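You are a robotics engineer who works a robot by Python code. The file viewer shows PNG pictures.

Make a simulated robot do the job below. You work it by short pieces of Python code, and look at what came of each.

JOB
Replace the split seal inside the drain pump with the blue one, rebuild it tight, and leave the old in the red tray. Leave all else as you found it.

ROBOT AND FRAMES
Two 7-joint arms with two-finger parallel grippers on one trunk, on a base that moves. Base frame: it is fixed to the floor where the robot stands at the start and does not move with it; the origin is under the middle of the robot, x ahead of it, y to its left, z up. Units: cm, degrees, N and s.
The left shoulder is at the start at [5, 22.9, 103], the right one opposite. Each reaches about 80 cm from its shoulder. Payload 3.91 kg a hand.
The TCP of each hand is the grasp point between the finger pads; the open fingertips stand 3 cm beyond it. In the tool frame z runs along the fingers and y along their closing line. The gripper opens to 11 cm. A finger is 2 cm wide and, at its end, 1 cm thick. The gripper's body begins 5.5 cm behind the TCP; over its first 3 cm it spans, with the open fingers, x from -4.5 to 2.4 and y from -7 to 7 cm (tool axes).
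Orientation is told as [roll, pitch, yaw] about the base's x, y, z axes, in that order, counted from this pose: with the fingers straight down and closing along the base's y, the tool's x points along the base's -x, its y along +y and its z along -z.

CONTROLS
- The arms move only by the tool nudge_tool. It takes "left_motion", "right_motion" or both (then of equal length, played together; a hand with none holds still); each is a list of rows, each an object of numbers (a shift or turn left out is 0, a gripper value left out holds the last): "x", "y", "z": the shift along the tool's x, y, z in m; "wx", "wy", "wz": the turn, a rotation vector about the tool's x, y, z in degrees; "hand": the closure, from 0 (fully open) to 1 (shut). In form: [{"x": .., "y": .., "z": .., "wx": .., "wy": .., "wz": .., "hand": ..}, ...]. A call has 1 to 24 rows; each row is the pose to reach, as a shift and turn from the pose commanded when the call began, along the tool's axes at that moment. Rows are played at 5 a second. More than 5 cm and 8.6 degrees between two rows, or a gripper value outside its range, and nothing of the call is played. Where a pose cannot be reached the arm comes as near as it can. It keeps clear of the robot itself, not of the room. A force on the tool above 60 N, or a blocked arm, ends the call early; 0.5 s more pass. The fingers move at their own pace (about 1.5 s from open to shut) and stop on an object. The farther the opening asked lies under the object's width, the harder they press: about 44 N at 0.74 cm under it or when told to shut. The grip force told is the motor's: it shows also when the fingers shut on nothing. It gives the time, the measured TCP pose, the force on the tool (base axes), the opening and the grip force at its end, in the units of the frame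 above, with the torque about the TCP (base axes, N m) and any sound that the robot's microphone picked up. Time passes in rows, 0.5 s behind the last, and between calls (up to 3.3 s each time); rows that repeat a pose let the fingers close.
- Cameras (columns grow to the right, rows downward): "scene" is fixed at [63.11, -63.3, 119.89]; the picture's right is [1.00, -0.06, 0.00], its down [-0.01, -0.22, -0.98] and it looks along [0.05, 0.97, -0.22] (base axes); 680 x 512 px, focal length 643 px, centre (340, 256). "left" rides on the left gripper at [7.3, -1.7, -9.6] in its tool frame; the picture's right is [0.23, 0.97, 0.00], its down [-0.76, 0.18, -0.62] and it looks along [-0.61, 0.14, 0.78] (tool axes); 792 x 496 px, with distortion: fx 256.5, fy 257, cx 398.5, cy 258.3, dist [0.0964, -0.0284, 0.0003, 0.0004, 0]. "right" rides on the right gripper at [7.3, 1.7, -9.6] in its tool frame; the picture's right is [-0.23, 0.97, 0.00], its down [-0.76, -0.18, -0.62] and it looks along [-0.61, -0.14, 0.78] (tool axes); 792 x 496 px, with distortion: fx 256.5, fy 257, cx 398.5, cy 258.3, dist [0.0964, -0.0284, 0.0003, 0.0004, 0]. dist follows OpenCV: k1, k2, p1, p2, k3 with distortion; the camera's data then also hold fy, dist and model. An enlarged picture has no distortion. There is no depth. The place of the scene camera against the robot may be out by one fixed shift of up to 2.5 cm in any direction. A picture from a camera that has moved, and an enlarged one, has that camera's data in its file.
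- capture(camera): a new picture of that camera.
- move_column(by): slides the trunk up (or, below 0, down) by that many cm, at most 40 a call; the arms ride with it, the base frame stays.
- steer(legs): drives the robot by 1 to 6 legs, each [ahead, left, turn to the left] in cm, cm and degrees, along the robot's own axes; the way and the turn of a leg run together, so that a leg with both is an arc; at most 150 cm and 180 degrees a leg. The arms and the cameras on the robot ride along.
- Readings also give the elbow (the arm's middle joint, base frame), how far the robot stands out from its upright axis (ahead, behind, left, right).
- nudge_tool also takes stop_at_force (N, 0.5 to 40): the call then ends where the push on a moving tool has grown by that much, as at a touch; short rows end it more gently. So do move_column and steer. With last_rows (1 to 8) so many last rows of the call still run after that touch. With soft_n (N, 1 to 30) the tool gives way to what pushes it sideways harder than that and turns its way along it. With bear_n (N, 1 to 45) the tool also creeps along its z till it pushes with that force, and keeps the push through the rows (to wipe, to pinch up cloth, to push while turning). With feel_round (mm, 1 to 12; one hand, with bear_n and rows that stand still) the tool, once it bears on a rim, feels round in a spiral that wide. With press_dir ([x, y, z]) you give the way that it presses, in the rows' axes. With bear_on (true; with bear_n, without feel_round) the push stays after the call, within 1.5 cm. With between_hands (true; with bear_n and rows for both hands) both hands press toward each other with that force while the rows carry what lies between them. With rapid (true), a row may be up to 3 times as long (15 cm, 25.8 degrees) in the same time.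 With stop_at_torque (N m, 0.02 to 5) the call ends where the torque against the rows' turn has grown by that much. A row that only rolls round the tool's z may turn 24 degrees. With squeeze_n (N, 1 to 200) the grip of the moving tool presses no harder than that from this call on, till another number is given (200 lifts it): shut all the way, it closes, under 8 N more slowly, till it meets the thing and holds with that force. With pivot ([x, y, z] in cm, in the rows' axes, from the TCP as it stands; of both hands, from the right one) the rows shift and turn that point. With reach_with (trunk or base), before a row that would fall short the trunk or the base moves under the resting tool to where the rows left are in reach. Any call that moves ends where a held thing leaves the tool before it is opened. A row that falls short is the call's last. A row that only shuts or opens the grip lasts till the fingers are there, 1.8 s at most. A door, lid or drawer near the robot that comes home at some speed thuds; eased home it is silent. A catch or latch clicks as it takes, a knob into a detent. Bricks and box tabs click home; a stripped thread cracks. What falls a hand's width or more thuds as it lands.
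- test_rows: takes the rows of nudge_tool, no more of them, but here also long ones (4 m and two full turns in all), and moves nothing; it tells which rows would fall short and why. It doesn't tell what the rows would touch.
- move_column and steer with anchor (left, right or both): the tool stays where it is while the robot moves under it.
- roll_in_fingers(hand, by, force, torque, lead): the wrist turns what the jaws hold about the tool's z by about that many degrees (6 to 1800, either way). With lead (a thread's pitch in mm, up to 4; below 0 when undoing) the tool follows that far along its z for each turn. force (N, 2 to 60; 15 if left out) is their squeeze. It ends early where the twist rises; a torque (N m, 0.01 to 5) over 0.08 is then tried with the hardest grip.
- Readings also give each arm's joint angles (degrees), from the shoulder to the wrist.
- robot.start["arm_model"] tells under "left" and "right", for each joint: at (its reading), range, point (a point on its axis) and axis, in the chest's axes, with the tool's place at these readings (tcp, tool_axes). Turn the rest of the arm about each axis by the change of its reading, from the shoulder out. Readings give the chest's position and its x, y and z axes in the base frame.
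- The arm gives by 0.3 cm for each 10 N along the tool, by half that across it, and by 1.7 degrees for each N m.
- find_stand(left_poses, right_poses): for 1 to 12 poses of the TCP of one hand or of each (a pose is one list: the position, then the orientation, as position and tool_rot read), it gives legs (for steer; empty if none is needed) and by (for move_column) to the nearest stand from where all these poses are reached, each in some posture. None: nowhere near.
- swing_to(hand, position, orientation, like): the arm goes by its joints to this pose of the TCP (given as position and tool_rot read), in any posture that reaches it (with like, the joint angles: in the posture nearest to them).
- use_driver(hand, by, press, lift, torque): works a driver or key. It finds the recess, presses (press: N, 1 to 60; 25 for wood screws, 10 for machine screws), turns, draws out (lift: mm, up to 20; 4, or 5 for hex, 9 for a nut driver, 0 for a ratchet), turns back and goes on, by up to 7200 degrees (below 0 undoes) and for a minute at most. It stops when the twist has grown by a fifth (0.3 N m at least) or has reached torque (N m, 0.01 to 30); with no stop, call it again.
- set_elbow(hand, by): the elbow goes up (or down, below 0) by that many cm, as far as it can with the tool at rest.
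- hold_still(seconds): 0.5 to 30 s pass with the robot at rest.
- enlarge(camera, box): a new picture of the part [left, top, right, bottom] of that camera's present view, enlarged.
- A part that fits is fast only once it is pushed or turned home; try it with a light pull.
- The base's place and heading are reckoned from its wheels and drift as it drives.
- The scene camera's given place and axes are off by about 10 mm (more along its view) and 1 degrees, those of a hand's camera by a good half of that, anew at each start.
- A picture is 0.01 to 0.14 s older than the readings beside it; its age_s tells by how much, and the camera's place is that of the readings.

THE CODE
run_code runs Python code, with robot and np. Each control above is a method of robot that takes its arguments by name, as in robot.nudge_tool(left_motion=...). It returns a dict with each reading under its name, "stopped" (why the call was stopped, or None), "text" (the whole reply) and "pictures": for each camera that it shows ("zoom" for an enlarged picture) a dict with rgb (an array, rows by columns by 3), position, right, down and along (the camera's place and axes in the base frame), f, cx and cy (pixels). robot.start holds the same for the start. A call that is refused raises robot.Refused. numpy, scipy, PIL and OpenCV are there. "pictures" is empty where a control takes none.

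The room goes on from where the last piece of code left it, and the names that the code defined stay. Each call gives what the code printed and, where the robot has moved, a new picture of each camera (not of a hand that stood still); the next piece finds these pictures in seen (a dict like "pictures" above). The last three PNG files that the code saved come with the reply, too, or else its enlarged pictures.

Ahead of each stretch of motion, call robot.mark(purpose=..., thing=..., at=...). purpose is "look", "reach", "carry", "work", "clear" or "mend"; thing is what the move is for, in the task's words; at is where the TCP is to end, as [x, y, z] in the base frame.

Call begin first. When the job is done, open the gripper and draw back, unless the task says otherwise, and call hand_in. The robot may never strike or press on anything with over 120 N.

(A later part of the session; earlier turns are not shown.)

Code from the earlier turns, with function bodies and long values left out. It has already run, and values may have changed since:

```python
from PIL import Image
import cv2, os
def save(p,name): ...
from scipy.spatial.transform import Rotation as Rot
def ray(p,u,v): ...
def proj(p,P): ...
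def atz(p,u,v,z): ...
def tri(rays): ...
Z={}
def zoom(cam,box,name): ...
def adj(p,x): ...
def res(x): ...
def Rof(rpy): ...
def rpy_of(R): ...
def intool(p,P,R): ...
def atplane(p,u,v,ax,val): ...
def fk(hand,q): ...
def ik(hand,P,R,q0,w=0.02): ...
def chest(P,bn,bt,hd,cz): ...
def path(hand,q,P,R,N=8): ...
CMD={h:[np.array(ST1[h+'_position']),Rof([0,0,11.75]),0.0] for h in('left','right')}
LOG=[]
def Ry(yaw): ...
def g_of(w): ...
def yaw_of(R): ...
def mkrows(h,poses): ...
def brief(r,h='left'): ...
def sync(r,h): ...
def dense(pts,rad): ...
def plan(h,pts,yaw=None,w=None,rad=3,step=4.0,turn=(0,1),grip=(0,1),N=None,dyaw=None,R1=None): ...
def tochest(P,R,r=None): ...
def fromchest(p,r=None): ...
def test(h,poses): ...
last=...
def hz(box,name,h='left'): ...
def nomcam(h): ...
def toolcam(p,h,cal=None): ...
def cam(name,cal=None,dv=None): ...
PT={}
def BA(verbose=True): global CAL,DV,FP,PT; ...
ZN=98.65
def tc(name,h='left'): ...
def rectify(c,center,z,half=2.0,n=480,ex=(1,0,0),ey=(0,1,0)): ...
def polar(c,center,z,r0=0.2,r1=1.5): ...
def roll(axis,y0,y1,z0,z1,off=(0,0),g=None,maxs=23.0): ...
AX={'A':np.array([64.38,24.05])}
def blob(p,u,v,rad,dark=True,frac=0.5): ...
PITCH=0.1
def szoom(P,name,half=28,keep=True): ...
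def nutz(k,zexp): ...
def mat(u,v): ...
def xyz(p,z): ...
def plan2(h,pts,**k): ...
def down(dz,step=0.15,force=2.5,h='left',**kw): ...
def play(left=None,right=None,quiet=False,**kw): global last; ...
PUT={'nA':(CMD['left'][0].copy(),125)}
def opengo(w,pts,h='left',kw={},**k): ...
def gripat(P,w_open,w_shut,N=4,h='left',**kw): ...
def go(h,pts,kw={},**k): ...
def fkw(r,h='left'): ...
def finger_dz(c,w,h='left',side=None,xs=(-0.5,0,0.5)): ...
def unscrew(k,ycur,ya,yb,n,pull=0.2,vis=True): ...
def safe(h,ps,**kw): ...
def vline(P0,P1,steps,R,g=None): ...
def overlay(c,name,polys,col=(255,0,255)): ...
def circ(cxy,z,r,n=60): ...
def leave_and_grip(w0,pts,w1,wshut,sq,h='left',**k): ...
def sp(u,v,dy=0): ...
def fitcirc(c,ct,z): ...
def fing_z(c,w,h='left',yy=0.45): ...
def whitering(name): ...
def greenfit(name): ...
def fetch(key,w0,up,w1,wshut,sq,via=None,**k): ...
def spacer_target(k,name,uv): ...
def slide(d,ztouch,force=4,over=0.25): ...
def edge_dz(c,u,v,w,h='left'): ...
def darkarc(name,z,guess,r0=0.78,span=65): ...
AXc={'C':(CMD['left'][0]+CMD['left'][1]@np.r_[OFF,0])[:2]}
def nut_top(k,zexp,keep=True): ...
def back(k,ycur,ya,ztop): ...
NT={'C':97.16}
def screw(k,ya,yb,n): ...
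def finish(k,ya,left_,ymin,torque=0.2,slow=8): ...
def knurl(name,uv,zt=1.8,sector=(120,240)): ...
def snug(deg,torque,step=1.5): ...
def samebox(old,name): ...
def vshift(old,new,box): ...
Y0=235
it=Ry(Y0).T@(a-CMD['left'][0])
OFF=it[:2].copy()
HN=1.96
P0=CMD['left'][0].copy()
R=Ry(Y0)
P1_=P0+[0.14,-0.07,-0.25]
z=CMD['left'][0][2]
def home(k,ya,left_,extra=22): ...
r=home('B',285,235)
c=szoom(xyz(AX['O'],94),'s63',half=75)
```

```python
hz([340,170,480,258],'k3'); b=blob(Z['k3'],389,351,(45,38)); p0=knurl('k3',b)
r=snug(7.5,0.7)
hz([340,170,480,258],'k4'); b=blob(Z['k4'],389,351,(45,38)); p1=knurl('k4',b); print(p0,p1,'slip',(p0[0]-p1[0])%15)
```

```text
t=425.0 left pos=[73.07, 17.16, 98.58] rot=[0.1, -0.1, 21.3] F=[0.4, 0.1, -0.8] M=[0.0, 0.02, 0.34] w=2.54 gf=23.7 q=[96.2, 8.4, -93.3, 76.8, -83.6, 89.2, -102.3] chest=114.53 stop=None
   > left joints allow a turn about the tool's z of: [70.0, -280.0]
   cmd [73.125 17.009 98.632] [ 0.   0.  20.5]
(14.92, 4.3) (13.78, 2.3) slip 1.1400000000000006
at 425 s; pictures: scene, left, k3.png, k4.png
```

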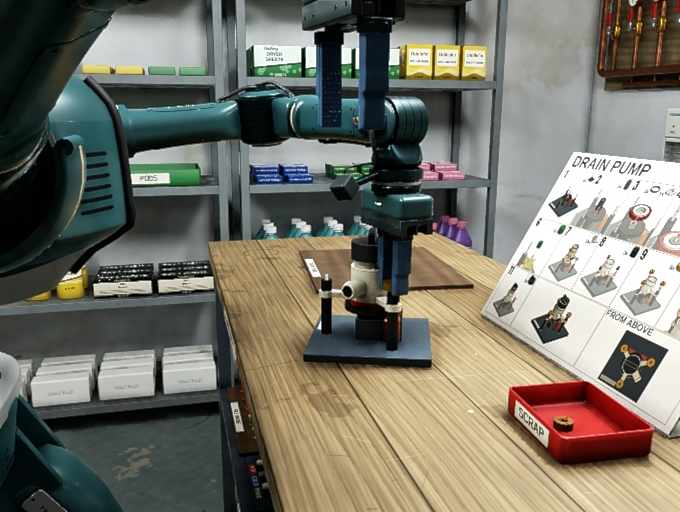

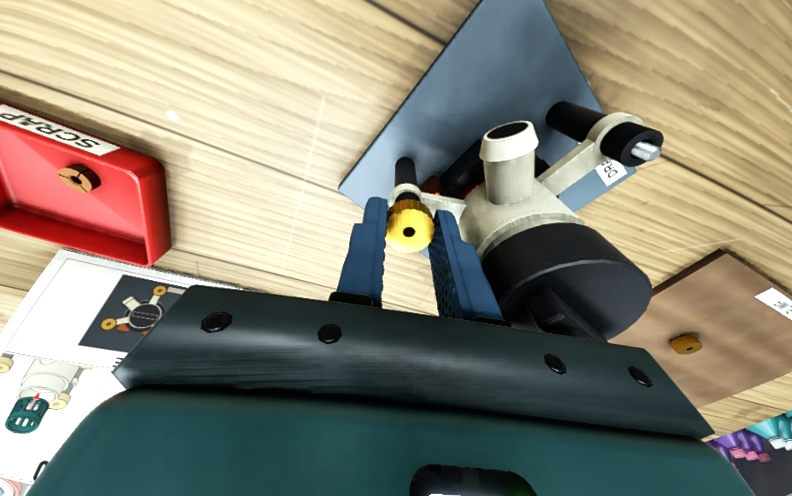

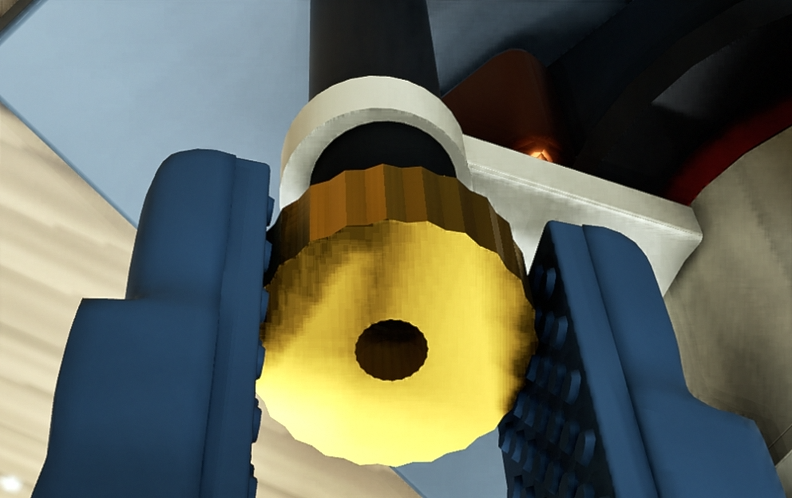

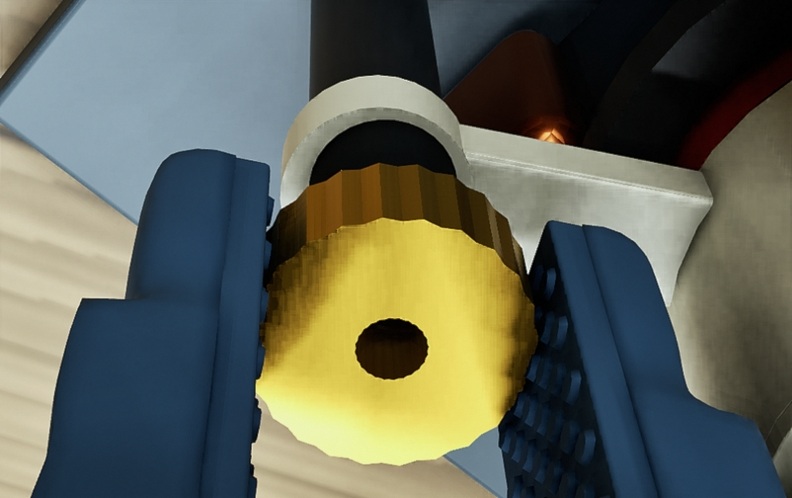

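```python
def vshift(old,new,box,ch=0):
    a=Z[old]['rgb'].astype(np.float32)[...,ch]; b=Z[new]['rgb'].astype(np.float32)[...,ch]; x0,y0,x1,y1=box
    a=cv2.GaussianBlur(a,(0,0),1.0); b=cv2.GaussianBlur(b,(0,0),1.0)
    from scipy.ndimage import shift as nsh
    def f(im): g=np.diff(im[y0:y1,x0:x1],axis=0); return g/np.sqrt((g*g).sum())
    A=f(a); sub=b[max(y0-8,0):y1+8]; o=max(y0-8,0); ds=np.arange(-1.5,1.5,0.02); sc=[]
    for d in ds:
        s_=nsh(sub[:,x0:x1],(-d,0),order=3,mode='nearest')[y0-o:y1-o]; g=np.diff(s_,axis=0); sc.append((A*g).sum()/np.sqrt((g*g).sum()))
    return round(float(ds[int(np.argmax(sc))]),2),round(float(max(sc)),3)
q=samebox('s9','n9')
for nm,bx in dict(hole=(308,286,338,308),bottom=(255,366,335,392),collar=(288,386,335,406),front=(255,305,335,326)).items(): print(nm,vshift('s9','n9',bx))
Image.fromarray(np.hstack([Z['s9']['rgb'][260:440,230:430],q['rgb'][260:440,230:430]])).resize((1600,720),Image.LANCZOS).save('cmp.png')
print('deg per px',360/0.1*(atplane(cam('s9'),335,296,1,17.15)[2]-atplane(cam('s9'),335,297,1,17.15)[2]))
```

```text
5488.7 -120.8 76.8 | 5488.7 -120.8 76.8
hole (-0.12, 0.546)
bottom (-0.12, 0.769)
collar (0.0, 0.577)
front (-1.5, -0.339)
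deg per px 57.3326829121811
at 425 s; pictures: cmp.png
```

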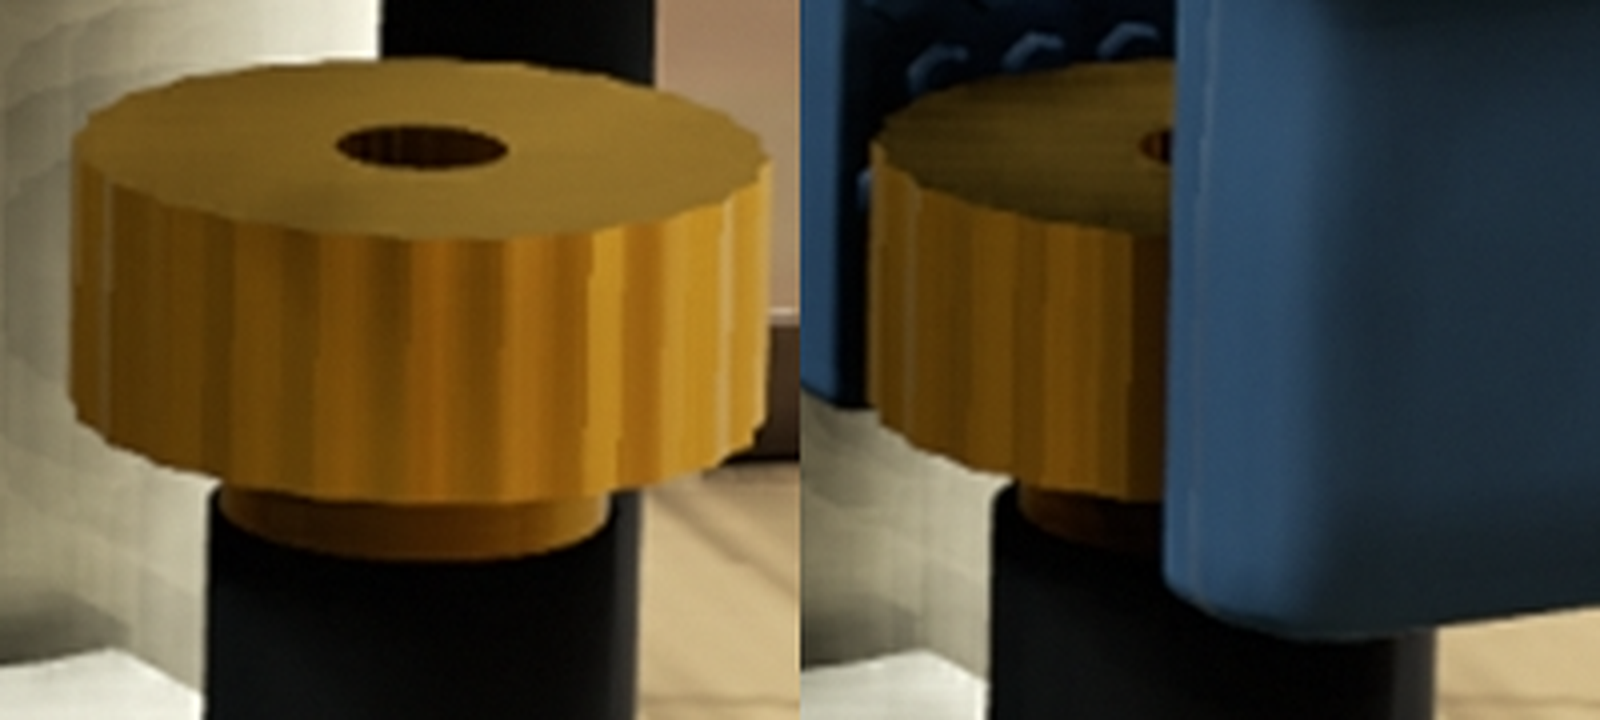

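```python
r=snug(9,0.7)
hz([340,170,480,258],'k5'); b=blob(Z['k5'],389,351,(45,38)); p2=knurl('k5',b); print(p1,p2,'slip',(p1[0]-p2[0])%15)
print(knurl('k4',blob(Z['k4'],389,351,(45,38)),sector=(130,200)),knurl('k5',b,sector=(130,200)))
q=samebox('s9','n9')
for nm,bx in dict(bottom=(255,366,315,392)).items(): print(nm,vshift('s9','n9',bx))
```

```text
t=426.4 left pos=[73.07, 17.15, 98.58] rot=[0.2, -0.1, 12.3] F=[-2.0, 2.4, 0.3] M=[0.0, 0.03, 0.26] w=2.57 gf=25.0 q=[96.0, 8.2, -93.0, 76.6, -83.9, 89.6, -111.3] chest=114.53 stop=None
   > left joints allow a turn about the tool's z of: [60.0, -290.0]
   cmd [73.125 17.009 98.632] [ 0.   0.  11.5]
(13.78, 2.3) (6.83, 1.5) slip 6.949999999999999
(13.79, 4.1) (10.34, 2.3)
5488.7 -120.8 76.8 | 5488.7 -120.8 76.8
bottom (-0.16, 0.768)
at 426 s; pictures: scene, left, k5.png
```

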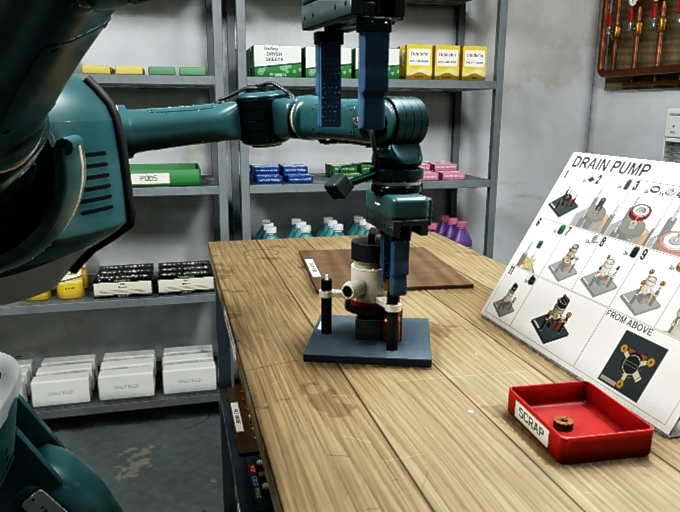

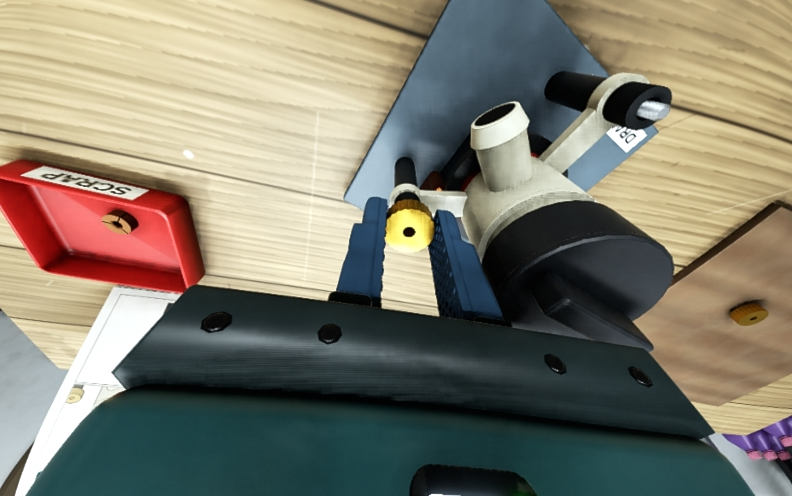

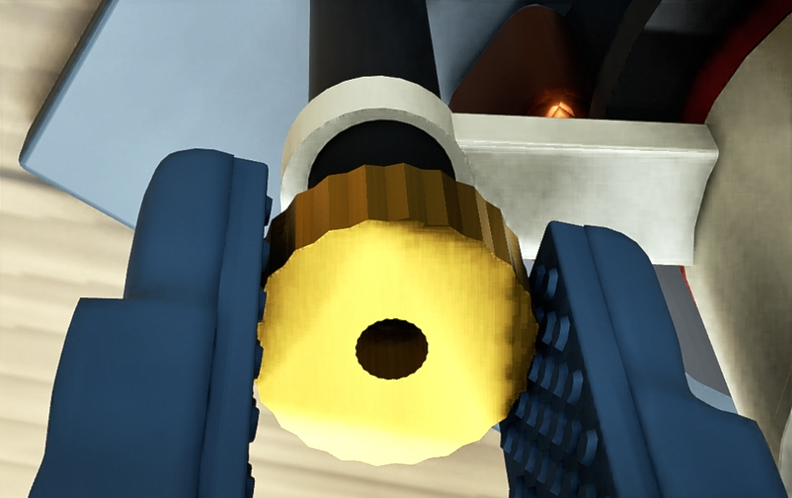

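```python
def snug2(deg,sq,step=1.5):
    P,R,_=CMD['left']; n=int(deg/step)
    return play(left=[(P.copy(),R@Rot.from_euler('z',step*(i+1),degrees=True).as_matrix(),g_of(1.2)) for i in range(n)],squeeze_n=sq,stop_at_torque=0.8)
def knurl2(name,zt=1.8):
    """knurl phase from the side's lower edge, on the camera's side"""
    t=tc(name); b=blob(Z[name],390,349,(45,38)); ce=atplane(t,*b,2,zt); th=np.arange(-30,30,0.25); rr=np.linspace(1.15,1.5,141); T,R_=np.meshgrid(np.radians(th),rr)
    P=np.stack([ce[0]+R_*np.cos(T),ce[1]+R_*np.sin(T),0*T+zt+1.11],-1).reshape(-1,3); uv=proj(t,P).astype(np.float32).reshape(141,-1,2)
    im=cv2.remap(t['rgb'],uv[...,0],uv[...,1],cv2.INTER_CUBIC).astype(float); br=im[...,0]-im[...,2]
    prof=(br>0.5*br[5:20].mean(0)[None]).sum(0).astype(float); prof-=np.polyval(np.polyfit(th,prof,2),th); z=(prof*np.exp(1j*np.radians(th*24))).sum()
    return round(float(np.degrees(np.angle(z))/24%15),1)
r=snug2(10.5,38)
hz([340,170,480,258],'k6'); print([(n,knurl2(n)) for n in('k0','k2','k3','k4','k5','k6')])
c=szoom(xyz(AX['O'],94),'s64',half=75); print('plate moved px',cv2.phaseCorrelate(Z['s58']['rgb'][330:,90:560].mean(2),Z['s64']['rgb'][330:,90:560].mean(2)))
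```

```text
t=428.1 left pos=[73.09, 17.15, 98.58] rot=[0.2, -0.1, 1.7] F=[0.6, 0.8, -0.6] M=[-0.03, 0.0, 0.21] w=2.58 gf=35.9 q=[95.8, 8.5, -92.6, 76.9, -84.3, 89.6, -121.8] chest=114.53 stop=None
   > left joints allow a turn about the tool's z of: [50.0, -300.0]
   cmd [73.125 17.009 98.632] [0. 0. 1.]
[('k0', 12.4), ('k2', 12.2), ('k3', 14.7), ('k4', 12.4), ('k5', 7.4), ('k6', 13.1)]
plate moved px ((0.038966565720812696, 0.024608999460127734), 0.9448563505713742)
at 428 s; pictures: scene, left, k6.png, s64.png
```

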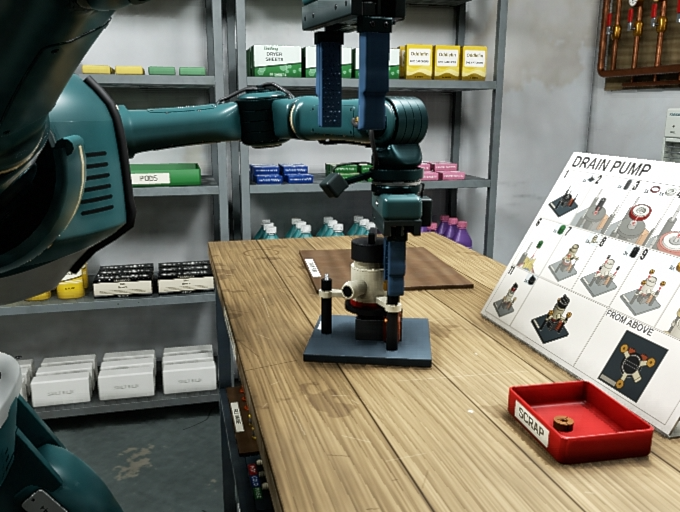

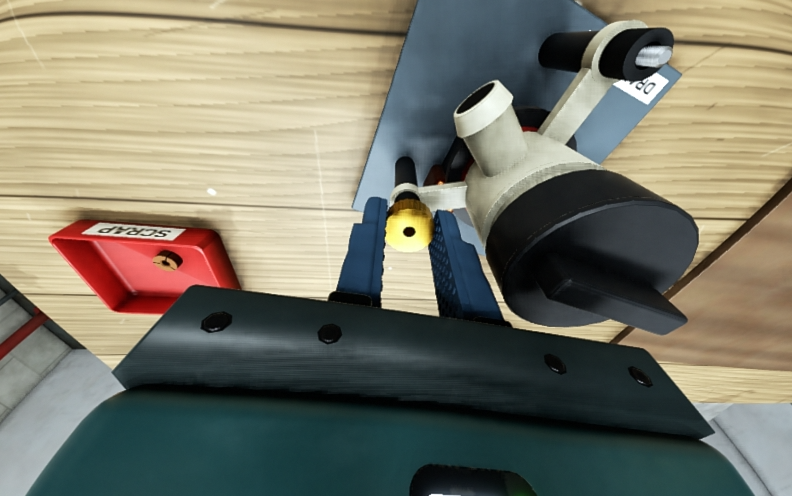

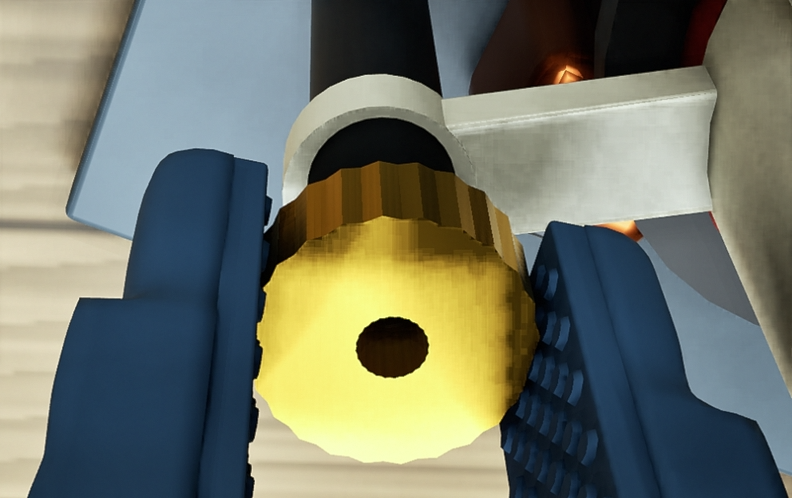

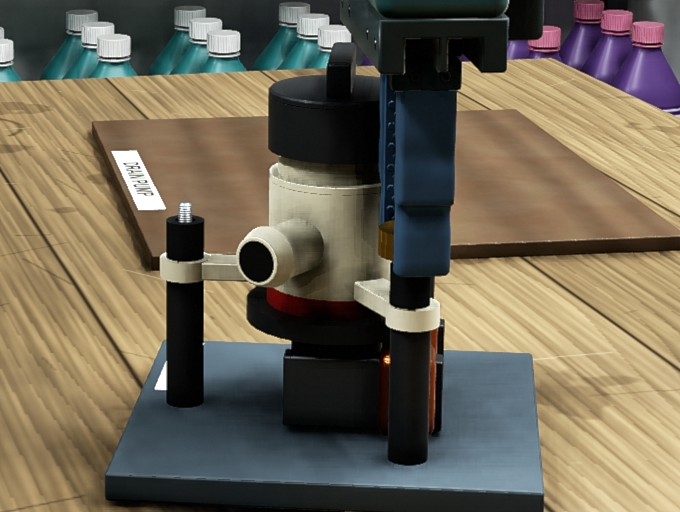

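```python
r=snug(7.5,0.8)
hz([340,170,480,258],'k7'); print([(n,knurl2(n)) for n in('k5','k6','k7')])
c=szoom(xyz(AX['O'],94),'s65',half=75,keep=False); print('plate moved px',cv2.phaseCorrelate(Z['s58']['rgb'][330:,90:560].mean(2),Z['s65']['rgb'][330:,90:560].mean(2)))
```

```text
t=429.3 left pos=[73.09, 17.14, 98.58] rot=[0.1, -0.3, -6.4] F=[-0.4, -0.5, -0.4] M=[0.0, -0.01, 0.05] w=2.56 gf=34.0 q=[95.6, 8.6, -92.3, 77.0, -84.6, 89.7, -129.8] chest=114.53 stop=None
   > left joints allow a turn about the tool's z of: [40.0, -320.0]
   cmd [73.125 17.009 98.632] [ 0.   0.  -6.5]
[('k5', 7.4), ('k6', 13.1), ('k7', 5.4)]
plate moved px ((0.04392390187845763, 0.023094647223075526), 0.9432159041532068)
at 429 s; pictures: scene, left, k7.png
```

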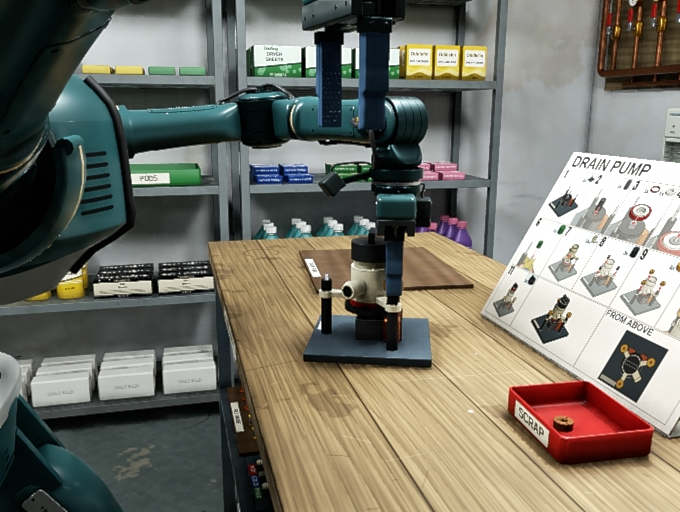

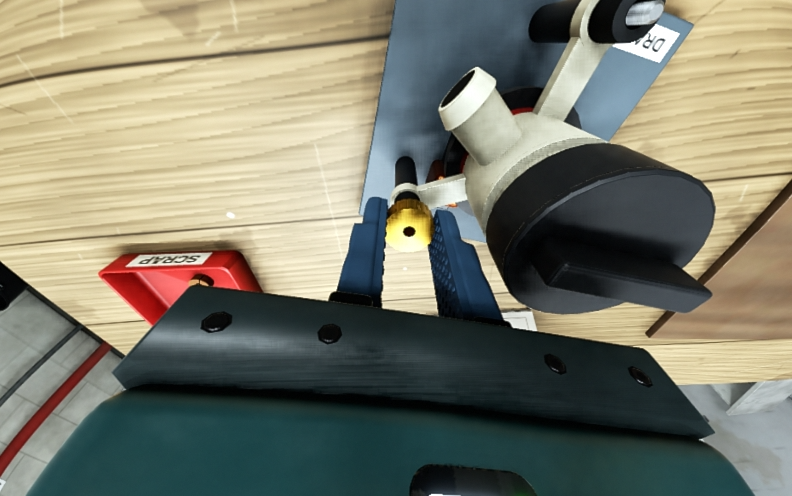

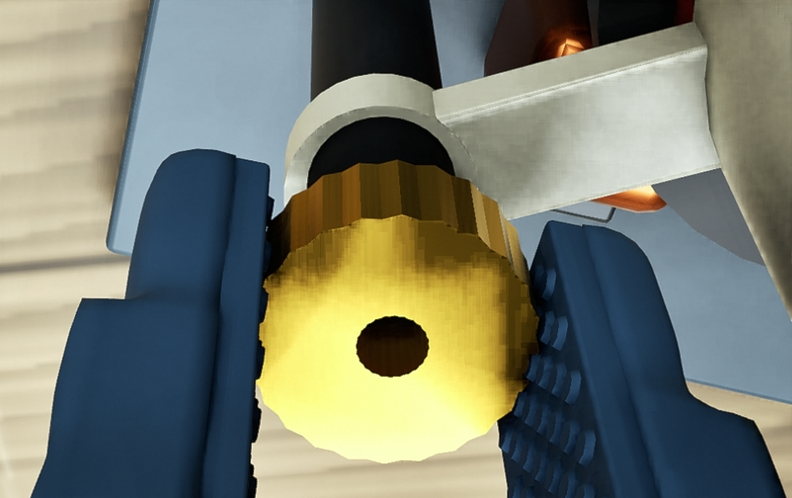

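```python
r=snug(12,0.8)
hz([340,170,480,258],'k8'); print([(n,knurl2(n)) for n in('k6','k7','k8')])
c=szoom(xyz(AX['O'],94),'s65',half=75,keep=False); print('plate moved px',cv2.phaseCorrelate(Z['s58']['rgb'][330:,90:560].mean(2),Z['s65']['rgb'][330:,90:560].mean(2)))
```

```text
t=431.5 left pos=[73.09, 17.14, 98.58] rot=[-0.1, -0.5, -17.9] F=[1.1, -0.1, 0.4] M=[0.05, -0.01, 0.4] w=2.55 gf=33.8 q=[95.3, 8.7, -91.9, 77.2, -85.0, 89.7, -141.2] chest=114.53 stop=None
   > left joints allow a turn about the tool's z of: [30.0, -320.0]
   cmd [73.125 17.009 98.632] [  0.    0.  -18.5]
[('k6', 13.1), ('k7', 5.4), ('k8', 11.5)]
plate moved px ((0.047441439609741565, 0.02884096405276182), 0.947575300700422)
at 431 s; pictures: scene, left, k8.png
```

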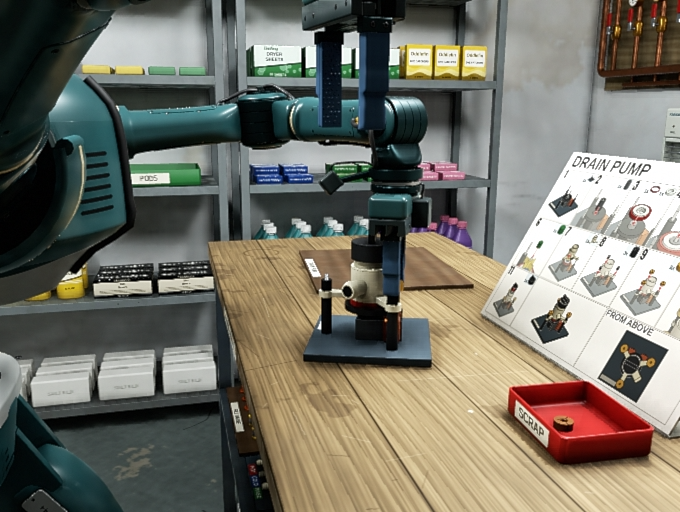

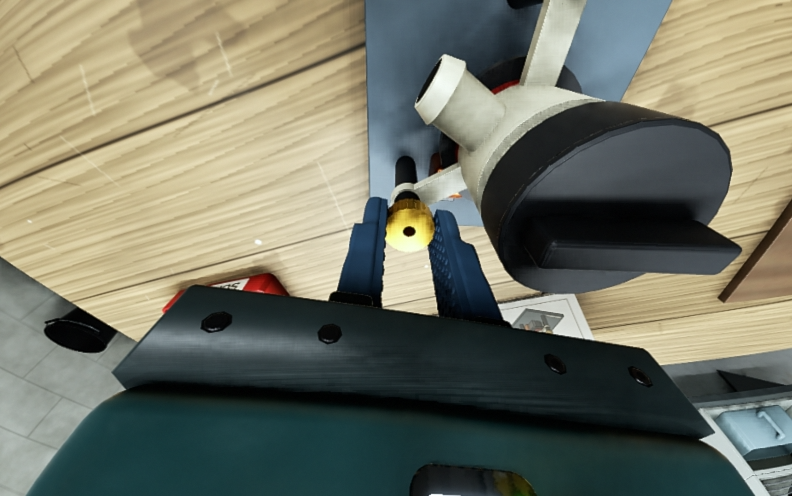

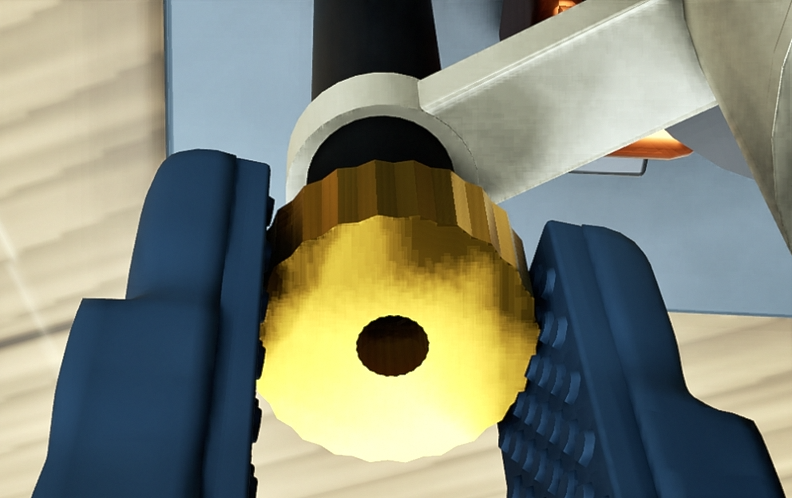

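```python
dd=np.mean([fkw(e[3])[0]-e[1] for e in LOG[-12:]],0); print('fk-cmd',dd,np.mean([rpy_of(fkw(e[3])[1])[:2] for e in LOG[-12:]],0))
CMD['left'][0][:2]+=dd[:2]-[0.03,0.03]
robot.mark(purpose="reach", thing="last thumb nut on the mat", at=PUT['nA'][0].tolist())
P0=CMD['left'][0].copy(); P=PUT['nA'][0]
r=leave_and_grip(3.2,[xyz(P0,108.8),[73.5,34,108.8],xyz(P,97.5),P],3.8,1.6,25,dyaw=115+18.5,turn=(0.04,0.96),rad=3,step=4.7)
hz([340,170,480,258],'l66f')
q=samebox('s9','n9'); q2=samebox('s12','n12'); q3=samebox('s3','n3')
for nm,bx in dict(hole=(308,286,362,308),bottom=(255,366,415,392),collar=(288,386,382,406),post=(0,440,150,500)).items(): print('B',nm,vshift('s9','n9',bx))
for nm,bx in dict(hole=(316,284,360,304),bottom=(320,355,410,378),collar=(312,375,372,392),top=(350,272,410,296)).items(): print('C',nm,vshift('s12','n12',bx))
for nm,bx in dict(Bhole=(496,290,526,304),Bbot=(470,330,555,347),Bcol=(486,343,536,356),Chole=(506,205,534,218),Ctop=(512,198,560,214),Cbot=(510,244,560,260)).items(): print('s3',nm,vshift('s3','n3',bx))
```

```text
fk-cmd [-0.058  0.034  0.381] [ 0.13  -0.184]
23 rows
t=437.5 left pos=[72.54, 60.16, 90.05] rot=[-0.2, -0.2, 114.9] F=[-0.2, -0.5, 0.3] M=[0.02, 0.05, -0.03] w=2.6 gf=21.4 q=[88.4, 47.2, -98.4, 58.3, -86.0, 81.3, -65.8] chest=114.35 stop=None
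   > left joints allow a turn about the tool's z of: [100.0, -240.0]
   cmd [72.481 60.163 90.09 ] [  0.   0. 115.]
5488.7 -120.8 76.8 | 5488.7 -120.8 76.8
5488.7 -137.9 238.9 | 5488.7 -137.9 238.9
2863.7 273.2 182.5 | 2863.7 271.0 182.5
B hole (0.18, 0.994)
B bottom (0.08, 0.86)
B collar (0.16, 0.983)
B post (0.34, 0.935)
C hole (0.1, 0.993)
C bottom (0.12, 0.857)
C collar (0.0, 0.996)
C top (0.28, 0.86)
s3 Bhole (0.16, 0.939)
s3 Bbot (-0.04, 0.705)
s3 Bcol (-0.08, 0.922)
s3 Chole (0.12, 0.923)
s3 Ctop (0.16, 0.944)
s3 Cbot (-0.38, 0.862)
at 438 s; pictures: scene, left, l66f.png
```

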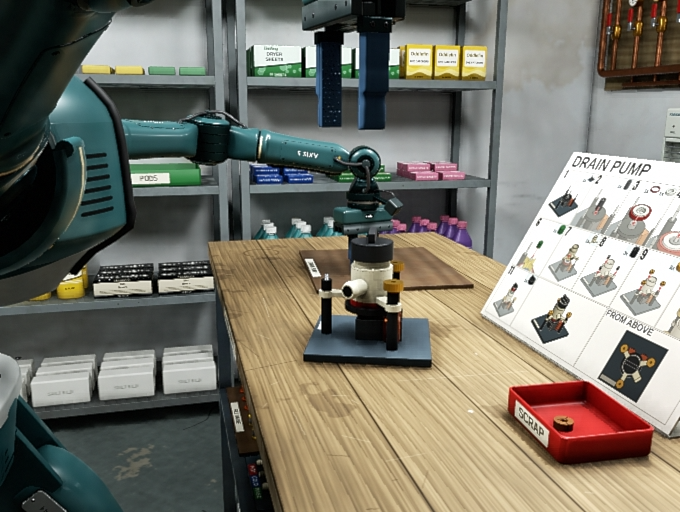

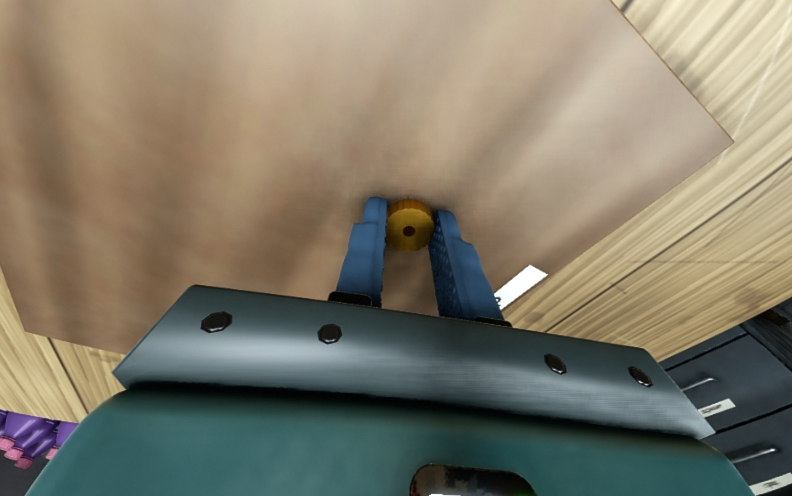

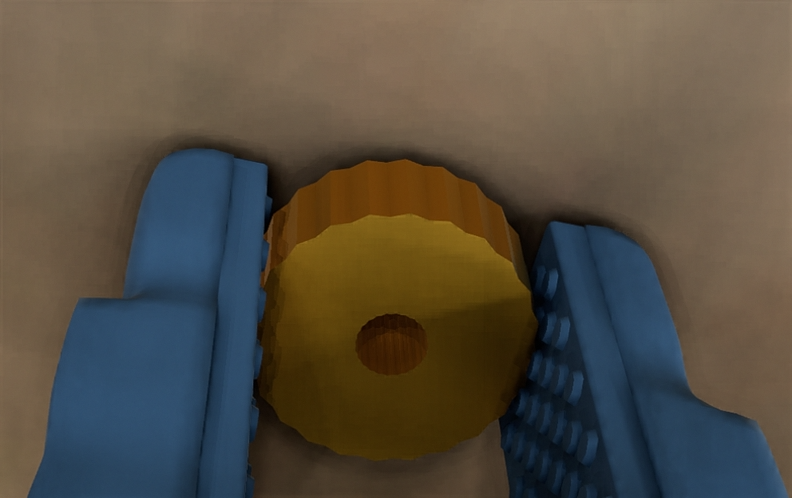

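```python
off=atplane(tc('l66f'),391,345,2,1.8); print(off); off[2]=0
Y0=275; T=np.array([64.35,24.04])-(Ry(Y0)@off)[:2]; P=CMD['left'][0].copy()
robot.mark(purpose="carry", thing="last thumb nut, onto the near stud", at=xyz(T,99.05).tolist())
ps=plan('left',[xyz(P,96.5),[64.5,36,103.5],xyz(T,103.5),xyz(T,100.1)],dyaw=160,turn=(0.0,1.0),rad=2.5,step=4.6); print(len(ps))
r=safe('left',ps)
hz([340,160,480,248],'l67f'); c=szoom(xyz(AX['A'],96.5),'s67',half=24); print(fing_z(c,2.58),fkw(last)[0]-CMD['left'][0],rpy_of(fkw(last)[1]))
```

```text
[ 0.024 -0.01   1.8  ]
23
t=442.6 left pos=[64.37, 23.97, 100.11] rot=[0.2, 0.0, -84.8] F=[0.3, 0.1, -0.8] M=[0.0, 0.03, -0.01] w=2.59 gf=25.6 q=[107.7, 27.1, -102.3, 105.2, -76.0, 82.1, 159.0] chest=114.5 stop=None
   > left joints allow a turn about the tool's z of: [330.0, -10.0]
   cmd [ 64.362  24.017 100.1  ] [  0.   0. -85.]
[0.01, 0.0] [ 0.009 -0.011  0.486] [  0.235   0.013 -84.744]
at 443 s; pictures: scene, left, l67f.png, s67.png
```

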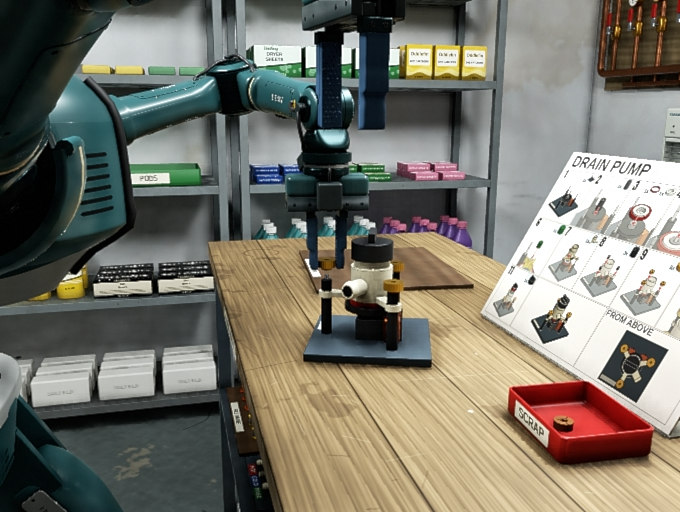

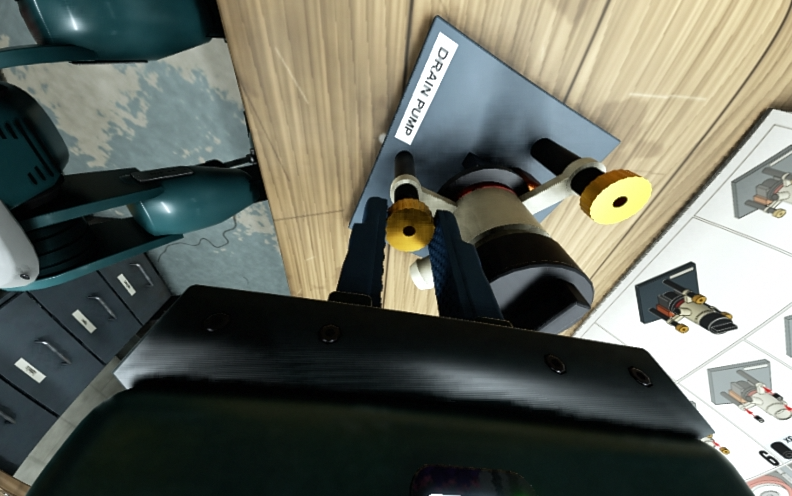

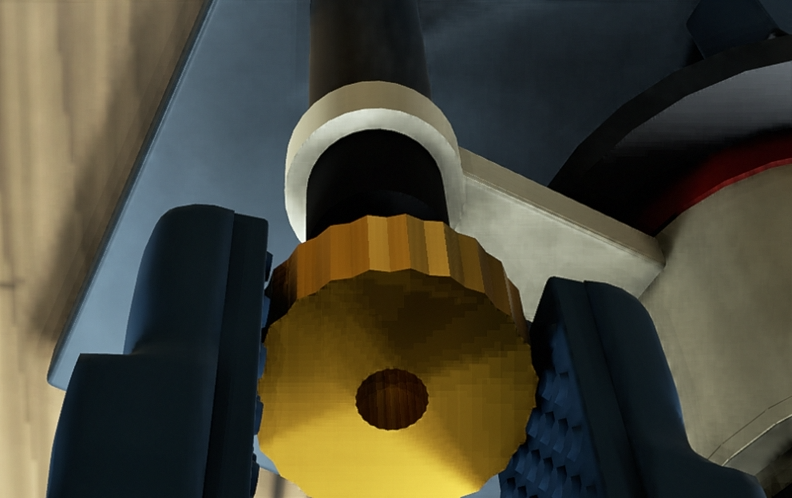

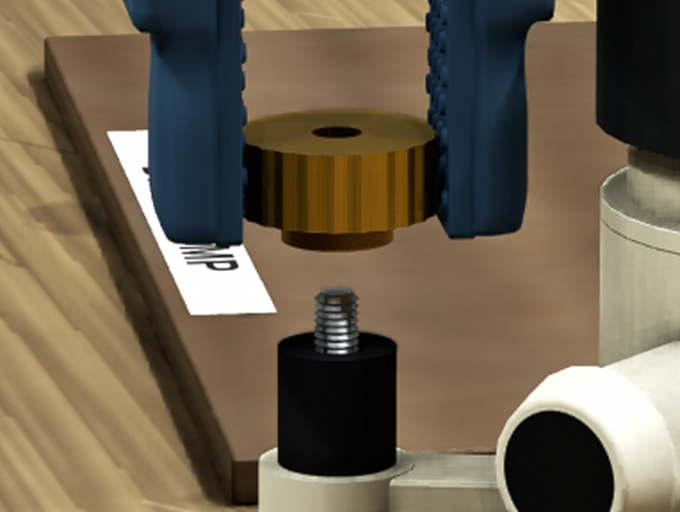

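```python
nt=atplane(c,337,132,1,24.1); st_=atplane(c,337,291,1,24.1); print(nt,st_)
a=atz(cam('l67f'),392,399,nt[2]); b=darkarc('l67f',93.83,AX['A']); h=cam('l46f'); rel=atz(h,394,329,95.42)[:2]-atz(h,397,370,96.16)[:2]
d=b[0]-rel-a[:2]; it=Ry(Y0).T@(a-CMD['left'][0]); print(b,rel,'move',d,'in tool',it)
d[0]=(d[0]+st_[0]-nt[0])/2; assert np.abs(d).max()<0.2
OFF=it[:2].copy(); HN=it[2]
P0=CMD['left'][0].copy(); R=Ry(Y0); P1_=P0+[d[0],d[1],-0.25]
r=play(left=[(P1_,R,None)]+vline(P1_,xyz(P1_,97.26+HN-0.25),[.2,.2,.2,.15,.15,.1,.1],R),stop_at_force=4)
c=szoom(xyz(AX['A'],96.5),'s68',half=24); print(fing_z(c,2.58),nut_top('A',97.26,keep=False))
```

```text
[64.315 24.1   98.32 ] [64.312 24.1   96.156]
(array([64.333, 24.   ]), 27, 0.002921510072625607) [0.044 0.006] move [-0.059 -0.078] in tool [ 0.056 -0.01   1.78 ]
t=444.7 left pos=[64.31, 23.95, 99.04] rot=[0.3, -0.1, -84.8] F=[-0.3, 1.6, 0.4] M=[-0.04, 0.02, -0.05] w=2.58 gf=25.9 q=[106.7, 27.0, -103.0, 105.5, -77.2, 81.0, 159.3] chest=114.49 stop=stopped in row 8 (left hand): the force on the tool changed by as much as was asked; the commanded pose now lies on the row's line, as far along as the tool got
   > left joints allow a turn about the tool's z of: [330.0, -10.0]
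   > stopped in row 8 (left hand): the force on the tool changed by as much as was asked; the commanded pose now lies on the row's line, as far along as the tool got
   cmd [64.332 23.939 99.04 ] [  0.   0. -85.]
[0.03, 0.05] 97.26623222705496
at 445 s; pictures: scene, left, s68.png
```

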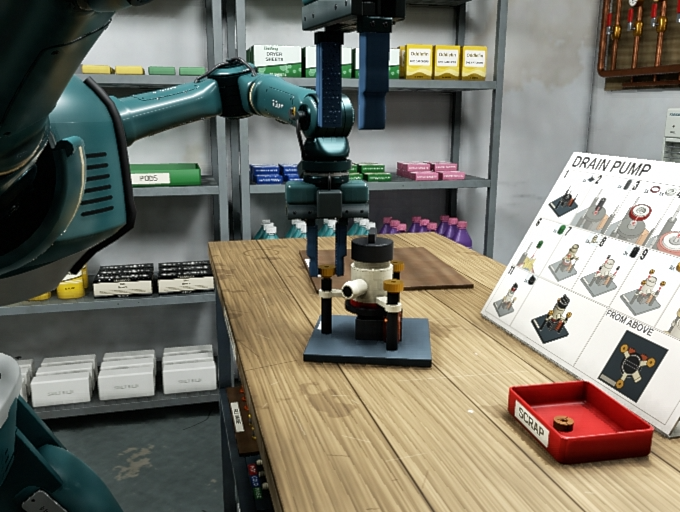

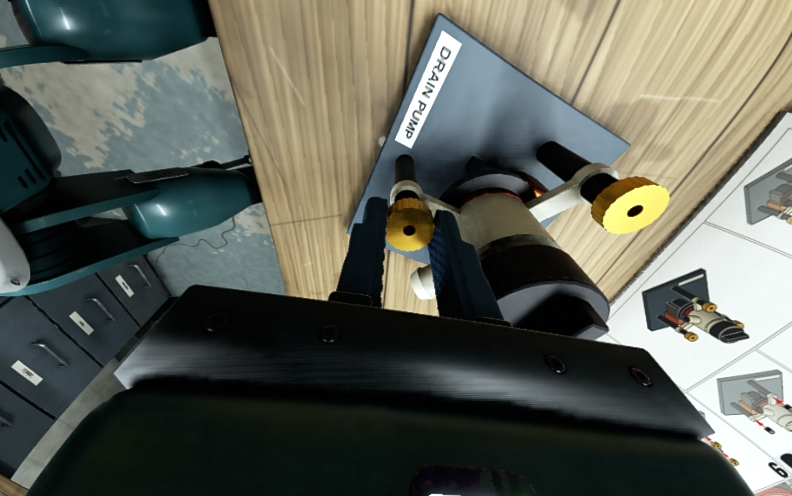

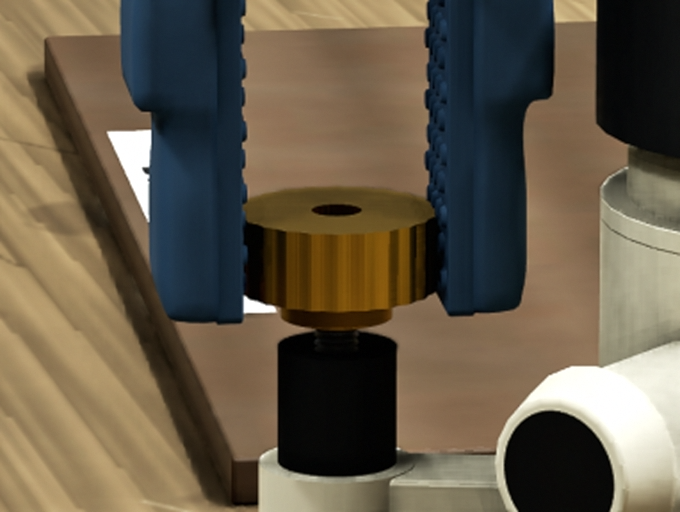

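```python
AXc['A']=(CMD['left'][0]+CMD['left'][1]@np.r_[OFF,0])[:2]+[0,0.03]; print(AXc)
robot.mark(purpose="work", thing="last thumb nut, screwed down on the near stud", at=xyz(AXc['A'],ZN).tolist())
z=CMD['left'][0][2]
r=play(left=roll(AXc['A'],275,-35,z-0.08,z-0.08-0.1,off=OFF),stop_at_torque=0.15)
if not r['stopped']:
    NT['A']=97.266-0.1*310/360; AXc['A']+=np.clip(np.array(r['left_contact_force'][:2])*0.012,-.06,.06)
    ok=screw('A',275,-35,4); print(ok,NT,AXc)
b=blob(Z['s3f'],306,352,(32,11)); print('original top',atplane(cam('s3f'),*b,1,PT['A'][1])[2],PT['A'][2])
```

```text
{'C': array([74.583, 28.034]), 'B': array([73.125, 17.009]), 'A': array([64.317, 24.024])}
t=448.3 left pos=[64.49, 23.98, 98.92] rot=[0.1, -0.4, -35.4] F=[3.7, 0.7, 2.9] M=[0.02, 0.01, 0.0] w=2.52 gf=24.5 q=[95.2, 28.2, -89.7, 105.5, -85.2, 91.2, -149.7] chest=114.49 stop=None
   > left joints allow a turn about the tool's z of: [20.0, -320.0]
   cmd [64.368 24.    98.86 ] [  0.   0. -35.]
A top 97.183 expected 97.18 F grip [-0.6 -0.3  0.6] end F [ 0.6 -1.4  0.2] M [0.03, 0.0, 0.04] t 456.9
A top 97.098 expected 97.096 F grip [-0.3  0.1  1.4] end F [-0.7  0.5 -0.5] M [-0.05, -0.05, 0.0] t 464.9
A top 97.012 expected 97.012 F grip [ 0.4 -1.2 -0.3] end F [ 0.  -0.6 -0.3] M [-0.06, 0.03, -0.01] t 472.9
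A top 96.925 expected 96.926 F grip [-0.3  0.3  0.4] left 234
True {'C': 96.91307338941182, 'B': 96.92788475455679, 'A': 96.92504076485878} {'C': array([74.583, 28.034]), 'B': array([73.125, 17.009]), 'A': array([64.357, 24.009])}
original top 96.86606546161227 96.85992363027314
at 478 s; pictures: scene, left, nz.png
```

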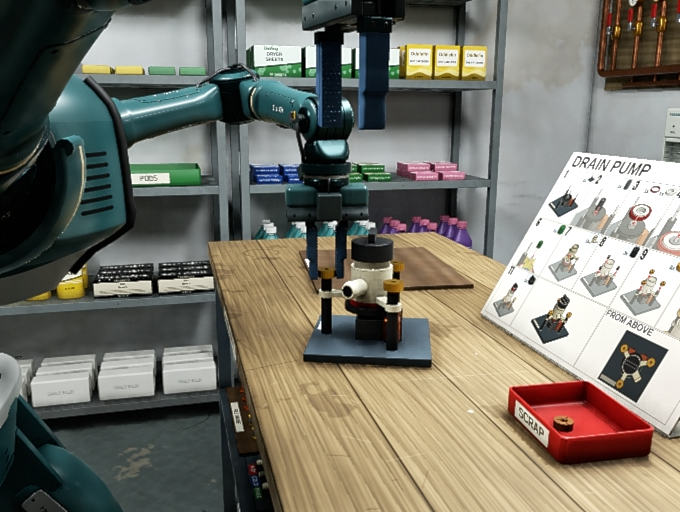

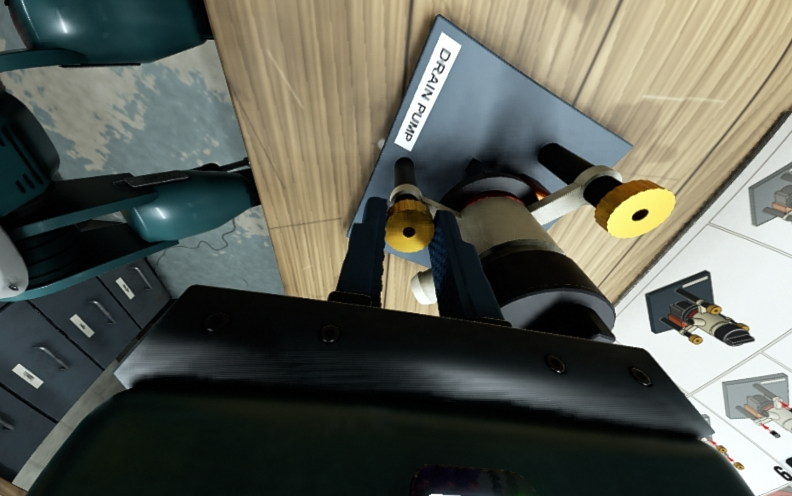

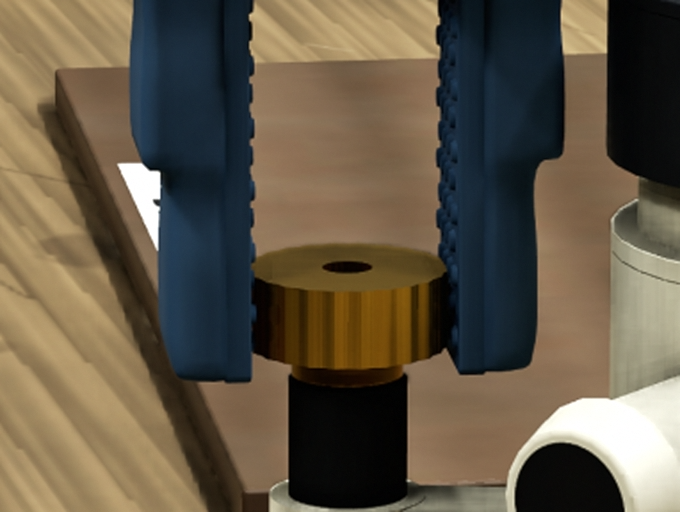

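```python
hz([340,170,480,258],'k9'); 
r=home('A',275,212,extra=22)
hz([340,170,480,258],'k10'); print([(n,knurl2(n)) for n in('k9','k10')])
q=samebox('s3f','n3f'); save(q,'n3f.png')
for nm,bx in dict(hole=(276,342,336,364),bottom=(225,432,330,456),collar=(256,452,330,472)).items(): print('A',nm,vshift('s3f','n3f',bx))
c=szoom(xyz(AX['O'],94),'s69',half=75,keep=False); print('plate moved px',cv2.phaseCorrelate(Z['s58']['rgb'][330:,90:560].mean(2),Z['s69']['rgb'][330:,90:560].mean(2)))
```

```text
t=481.7 left pos=[64.28, 24.03, 98.58] rot=[-0.1, -0.1, 41.6] F=[0.3, -0.8, 0.4] M=[0.0, 0.01, 0.25] w=2.56 gf=23.2 q=[95.5, 28.2, -90.8, 105.5, -85.0, 90.4, -73.0] chest=114.48 stop=None
   > left joints allow a turn about the tool's z of: [90.0, -270.0]
   cmd [64.357 24.009 98.637] [ 0.  0. 41.]
[('k9', 10.5), ('k10', 0.2)]
6586.4 442.4 215.0 | 6586.4 442.4 215.0
A hole (0.12, 0.92)
A bottom (0.28, 0.855)
A collar (0.26, 0.842)
plate moved px ((0.036441046927080833, 0.021778166914046437), 0.9634479840429185)
at 482 s; pictures: scene, left, k9.png, k10.png, n3f.png
```

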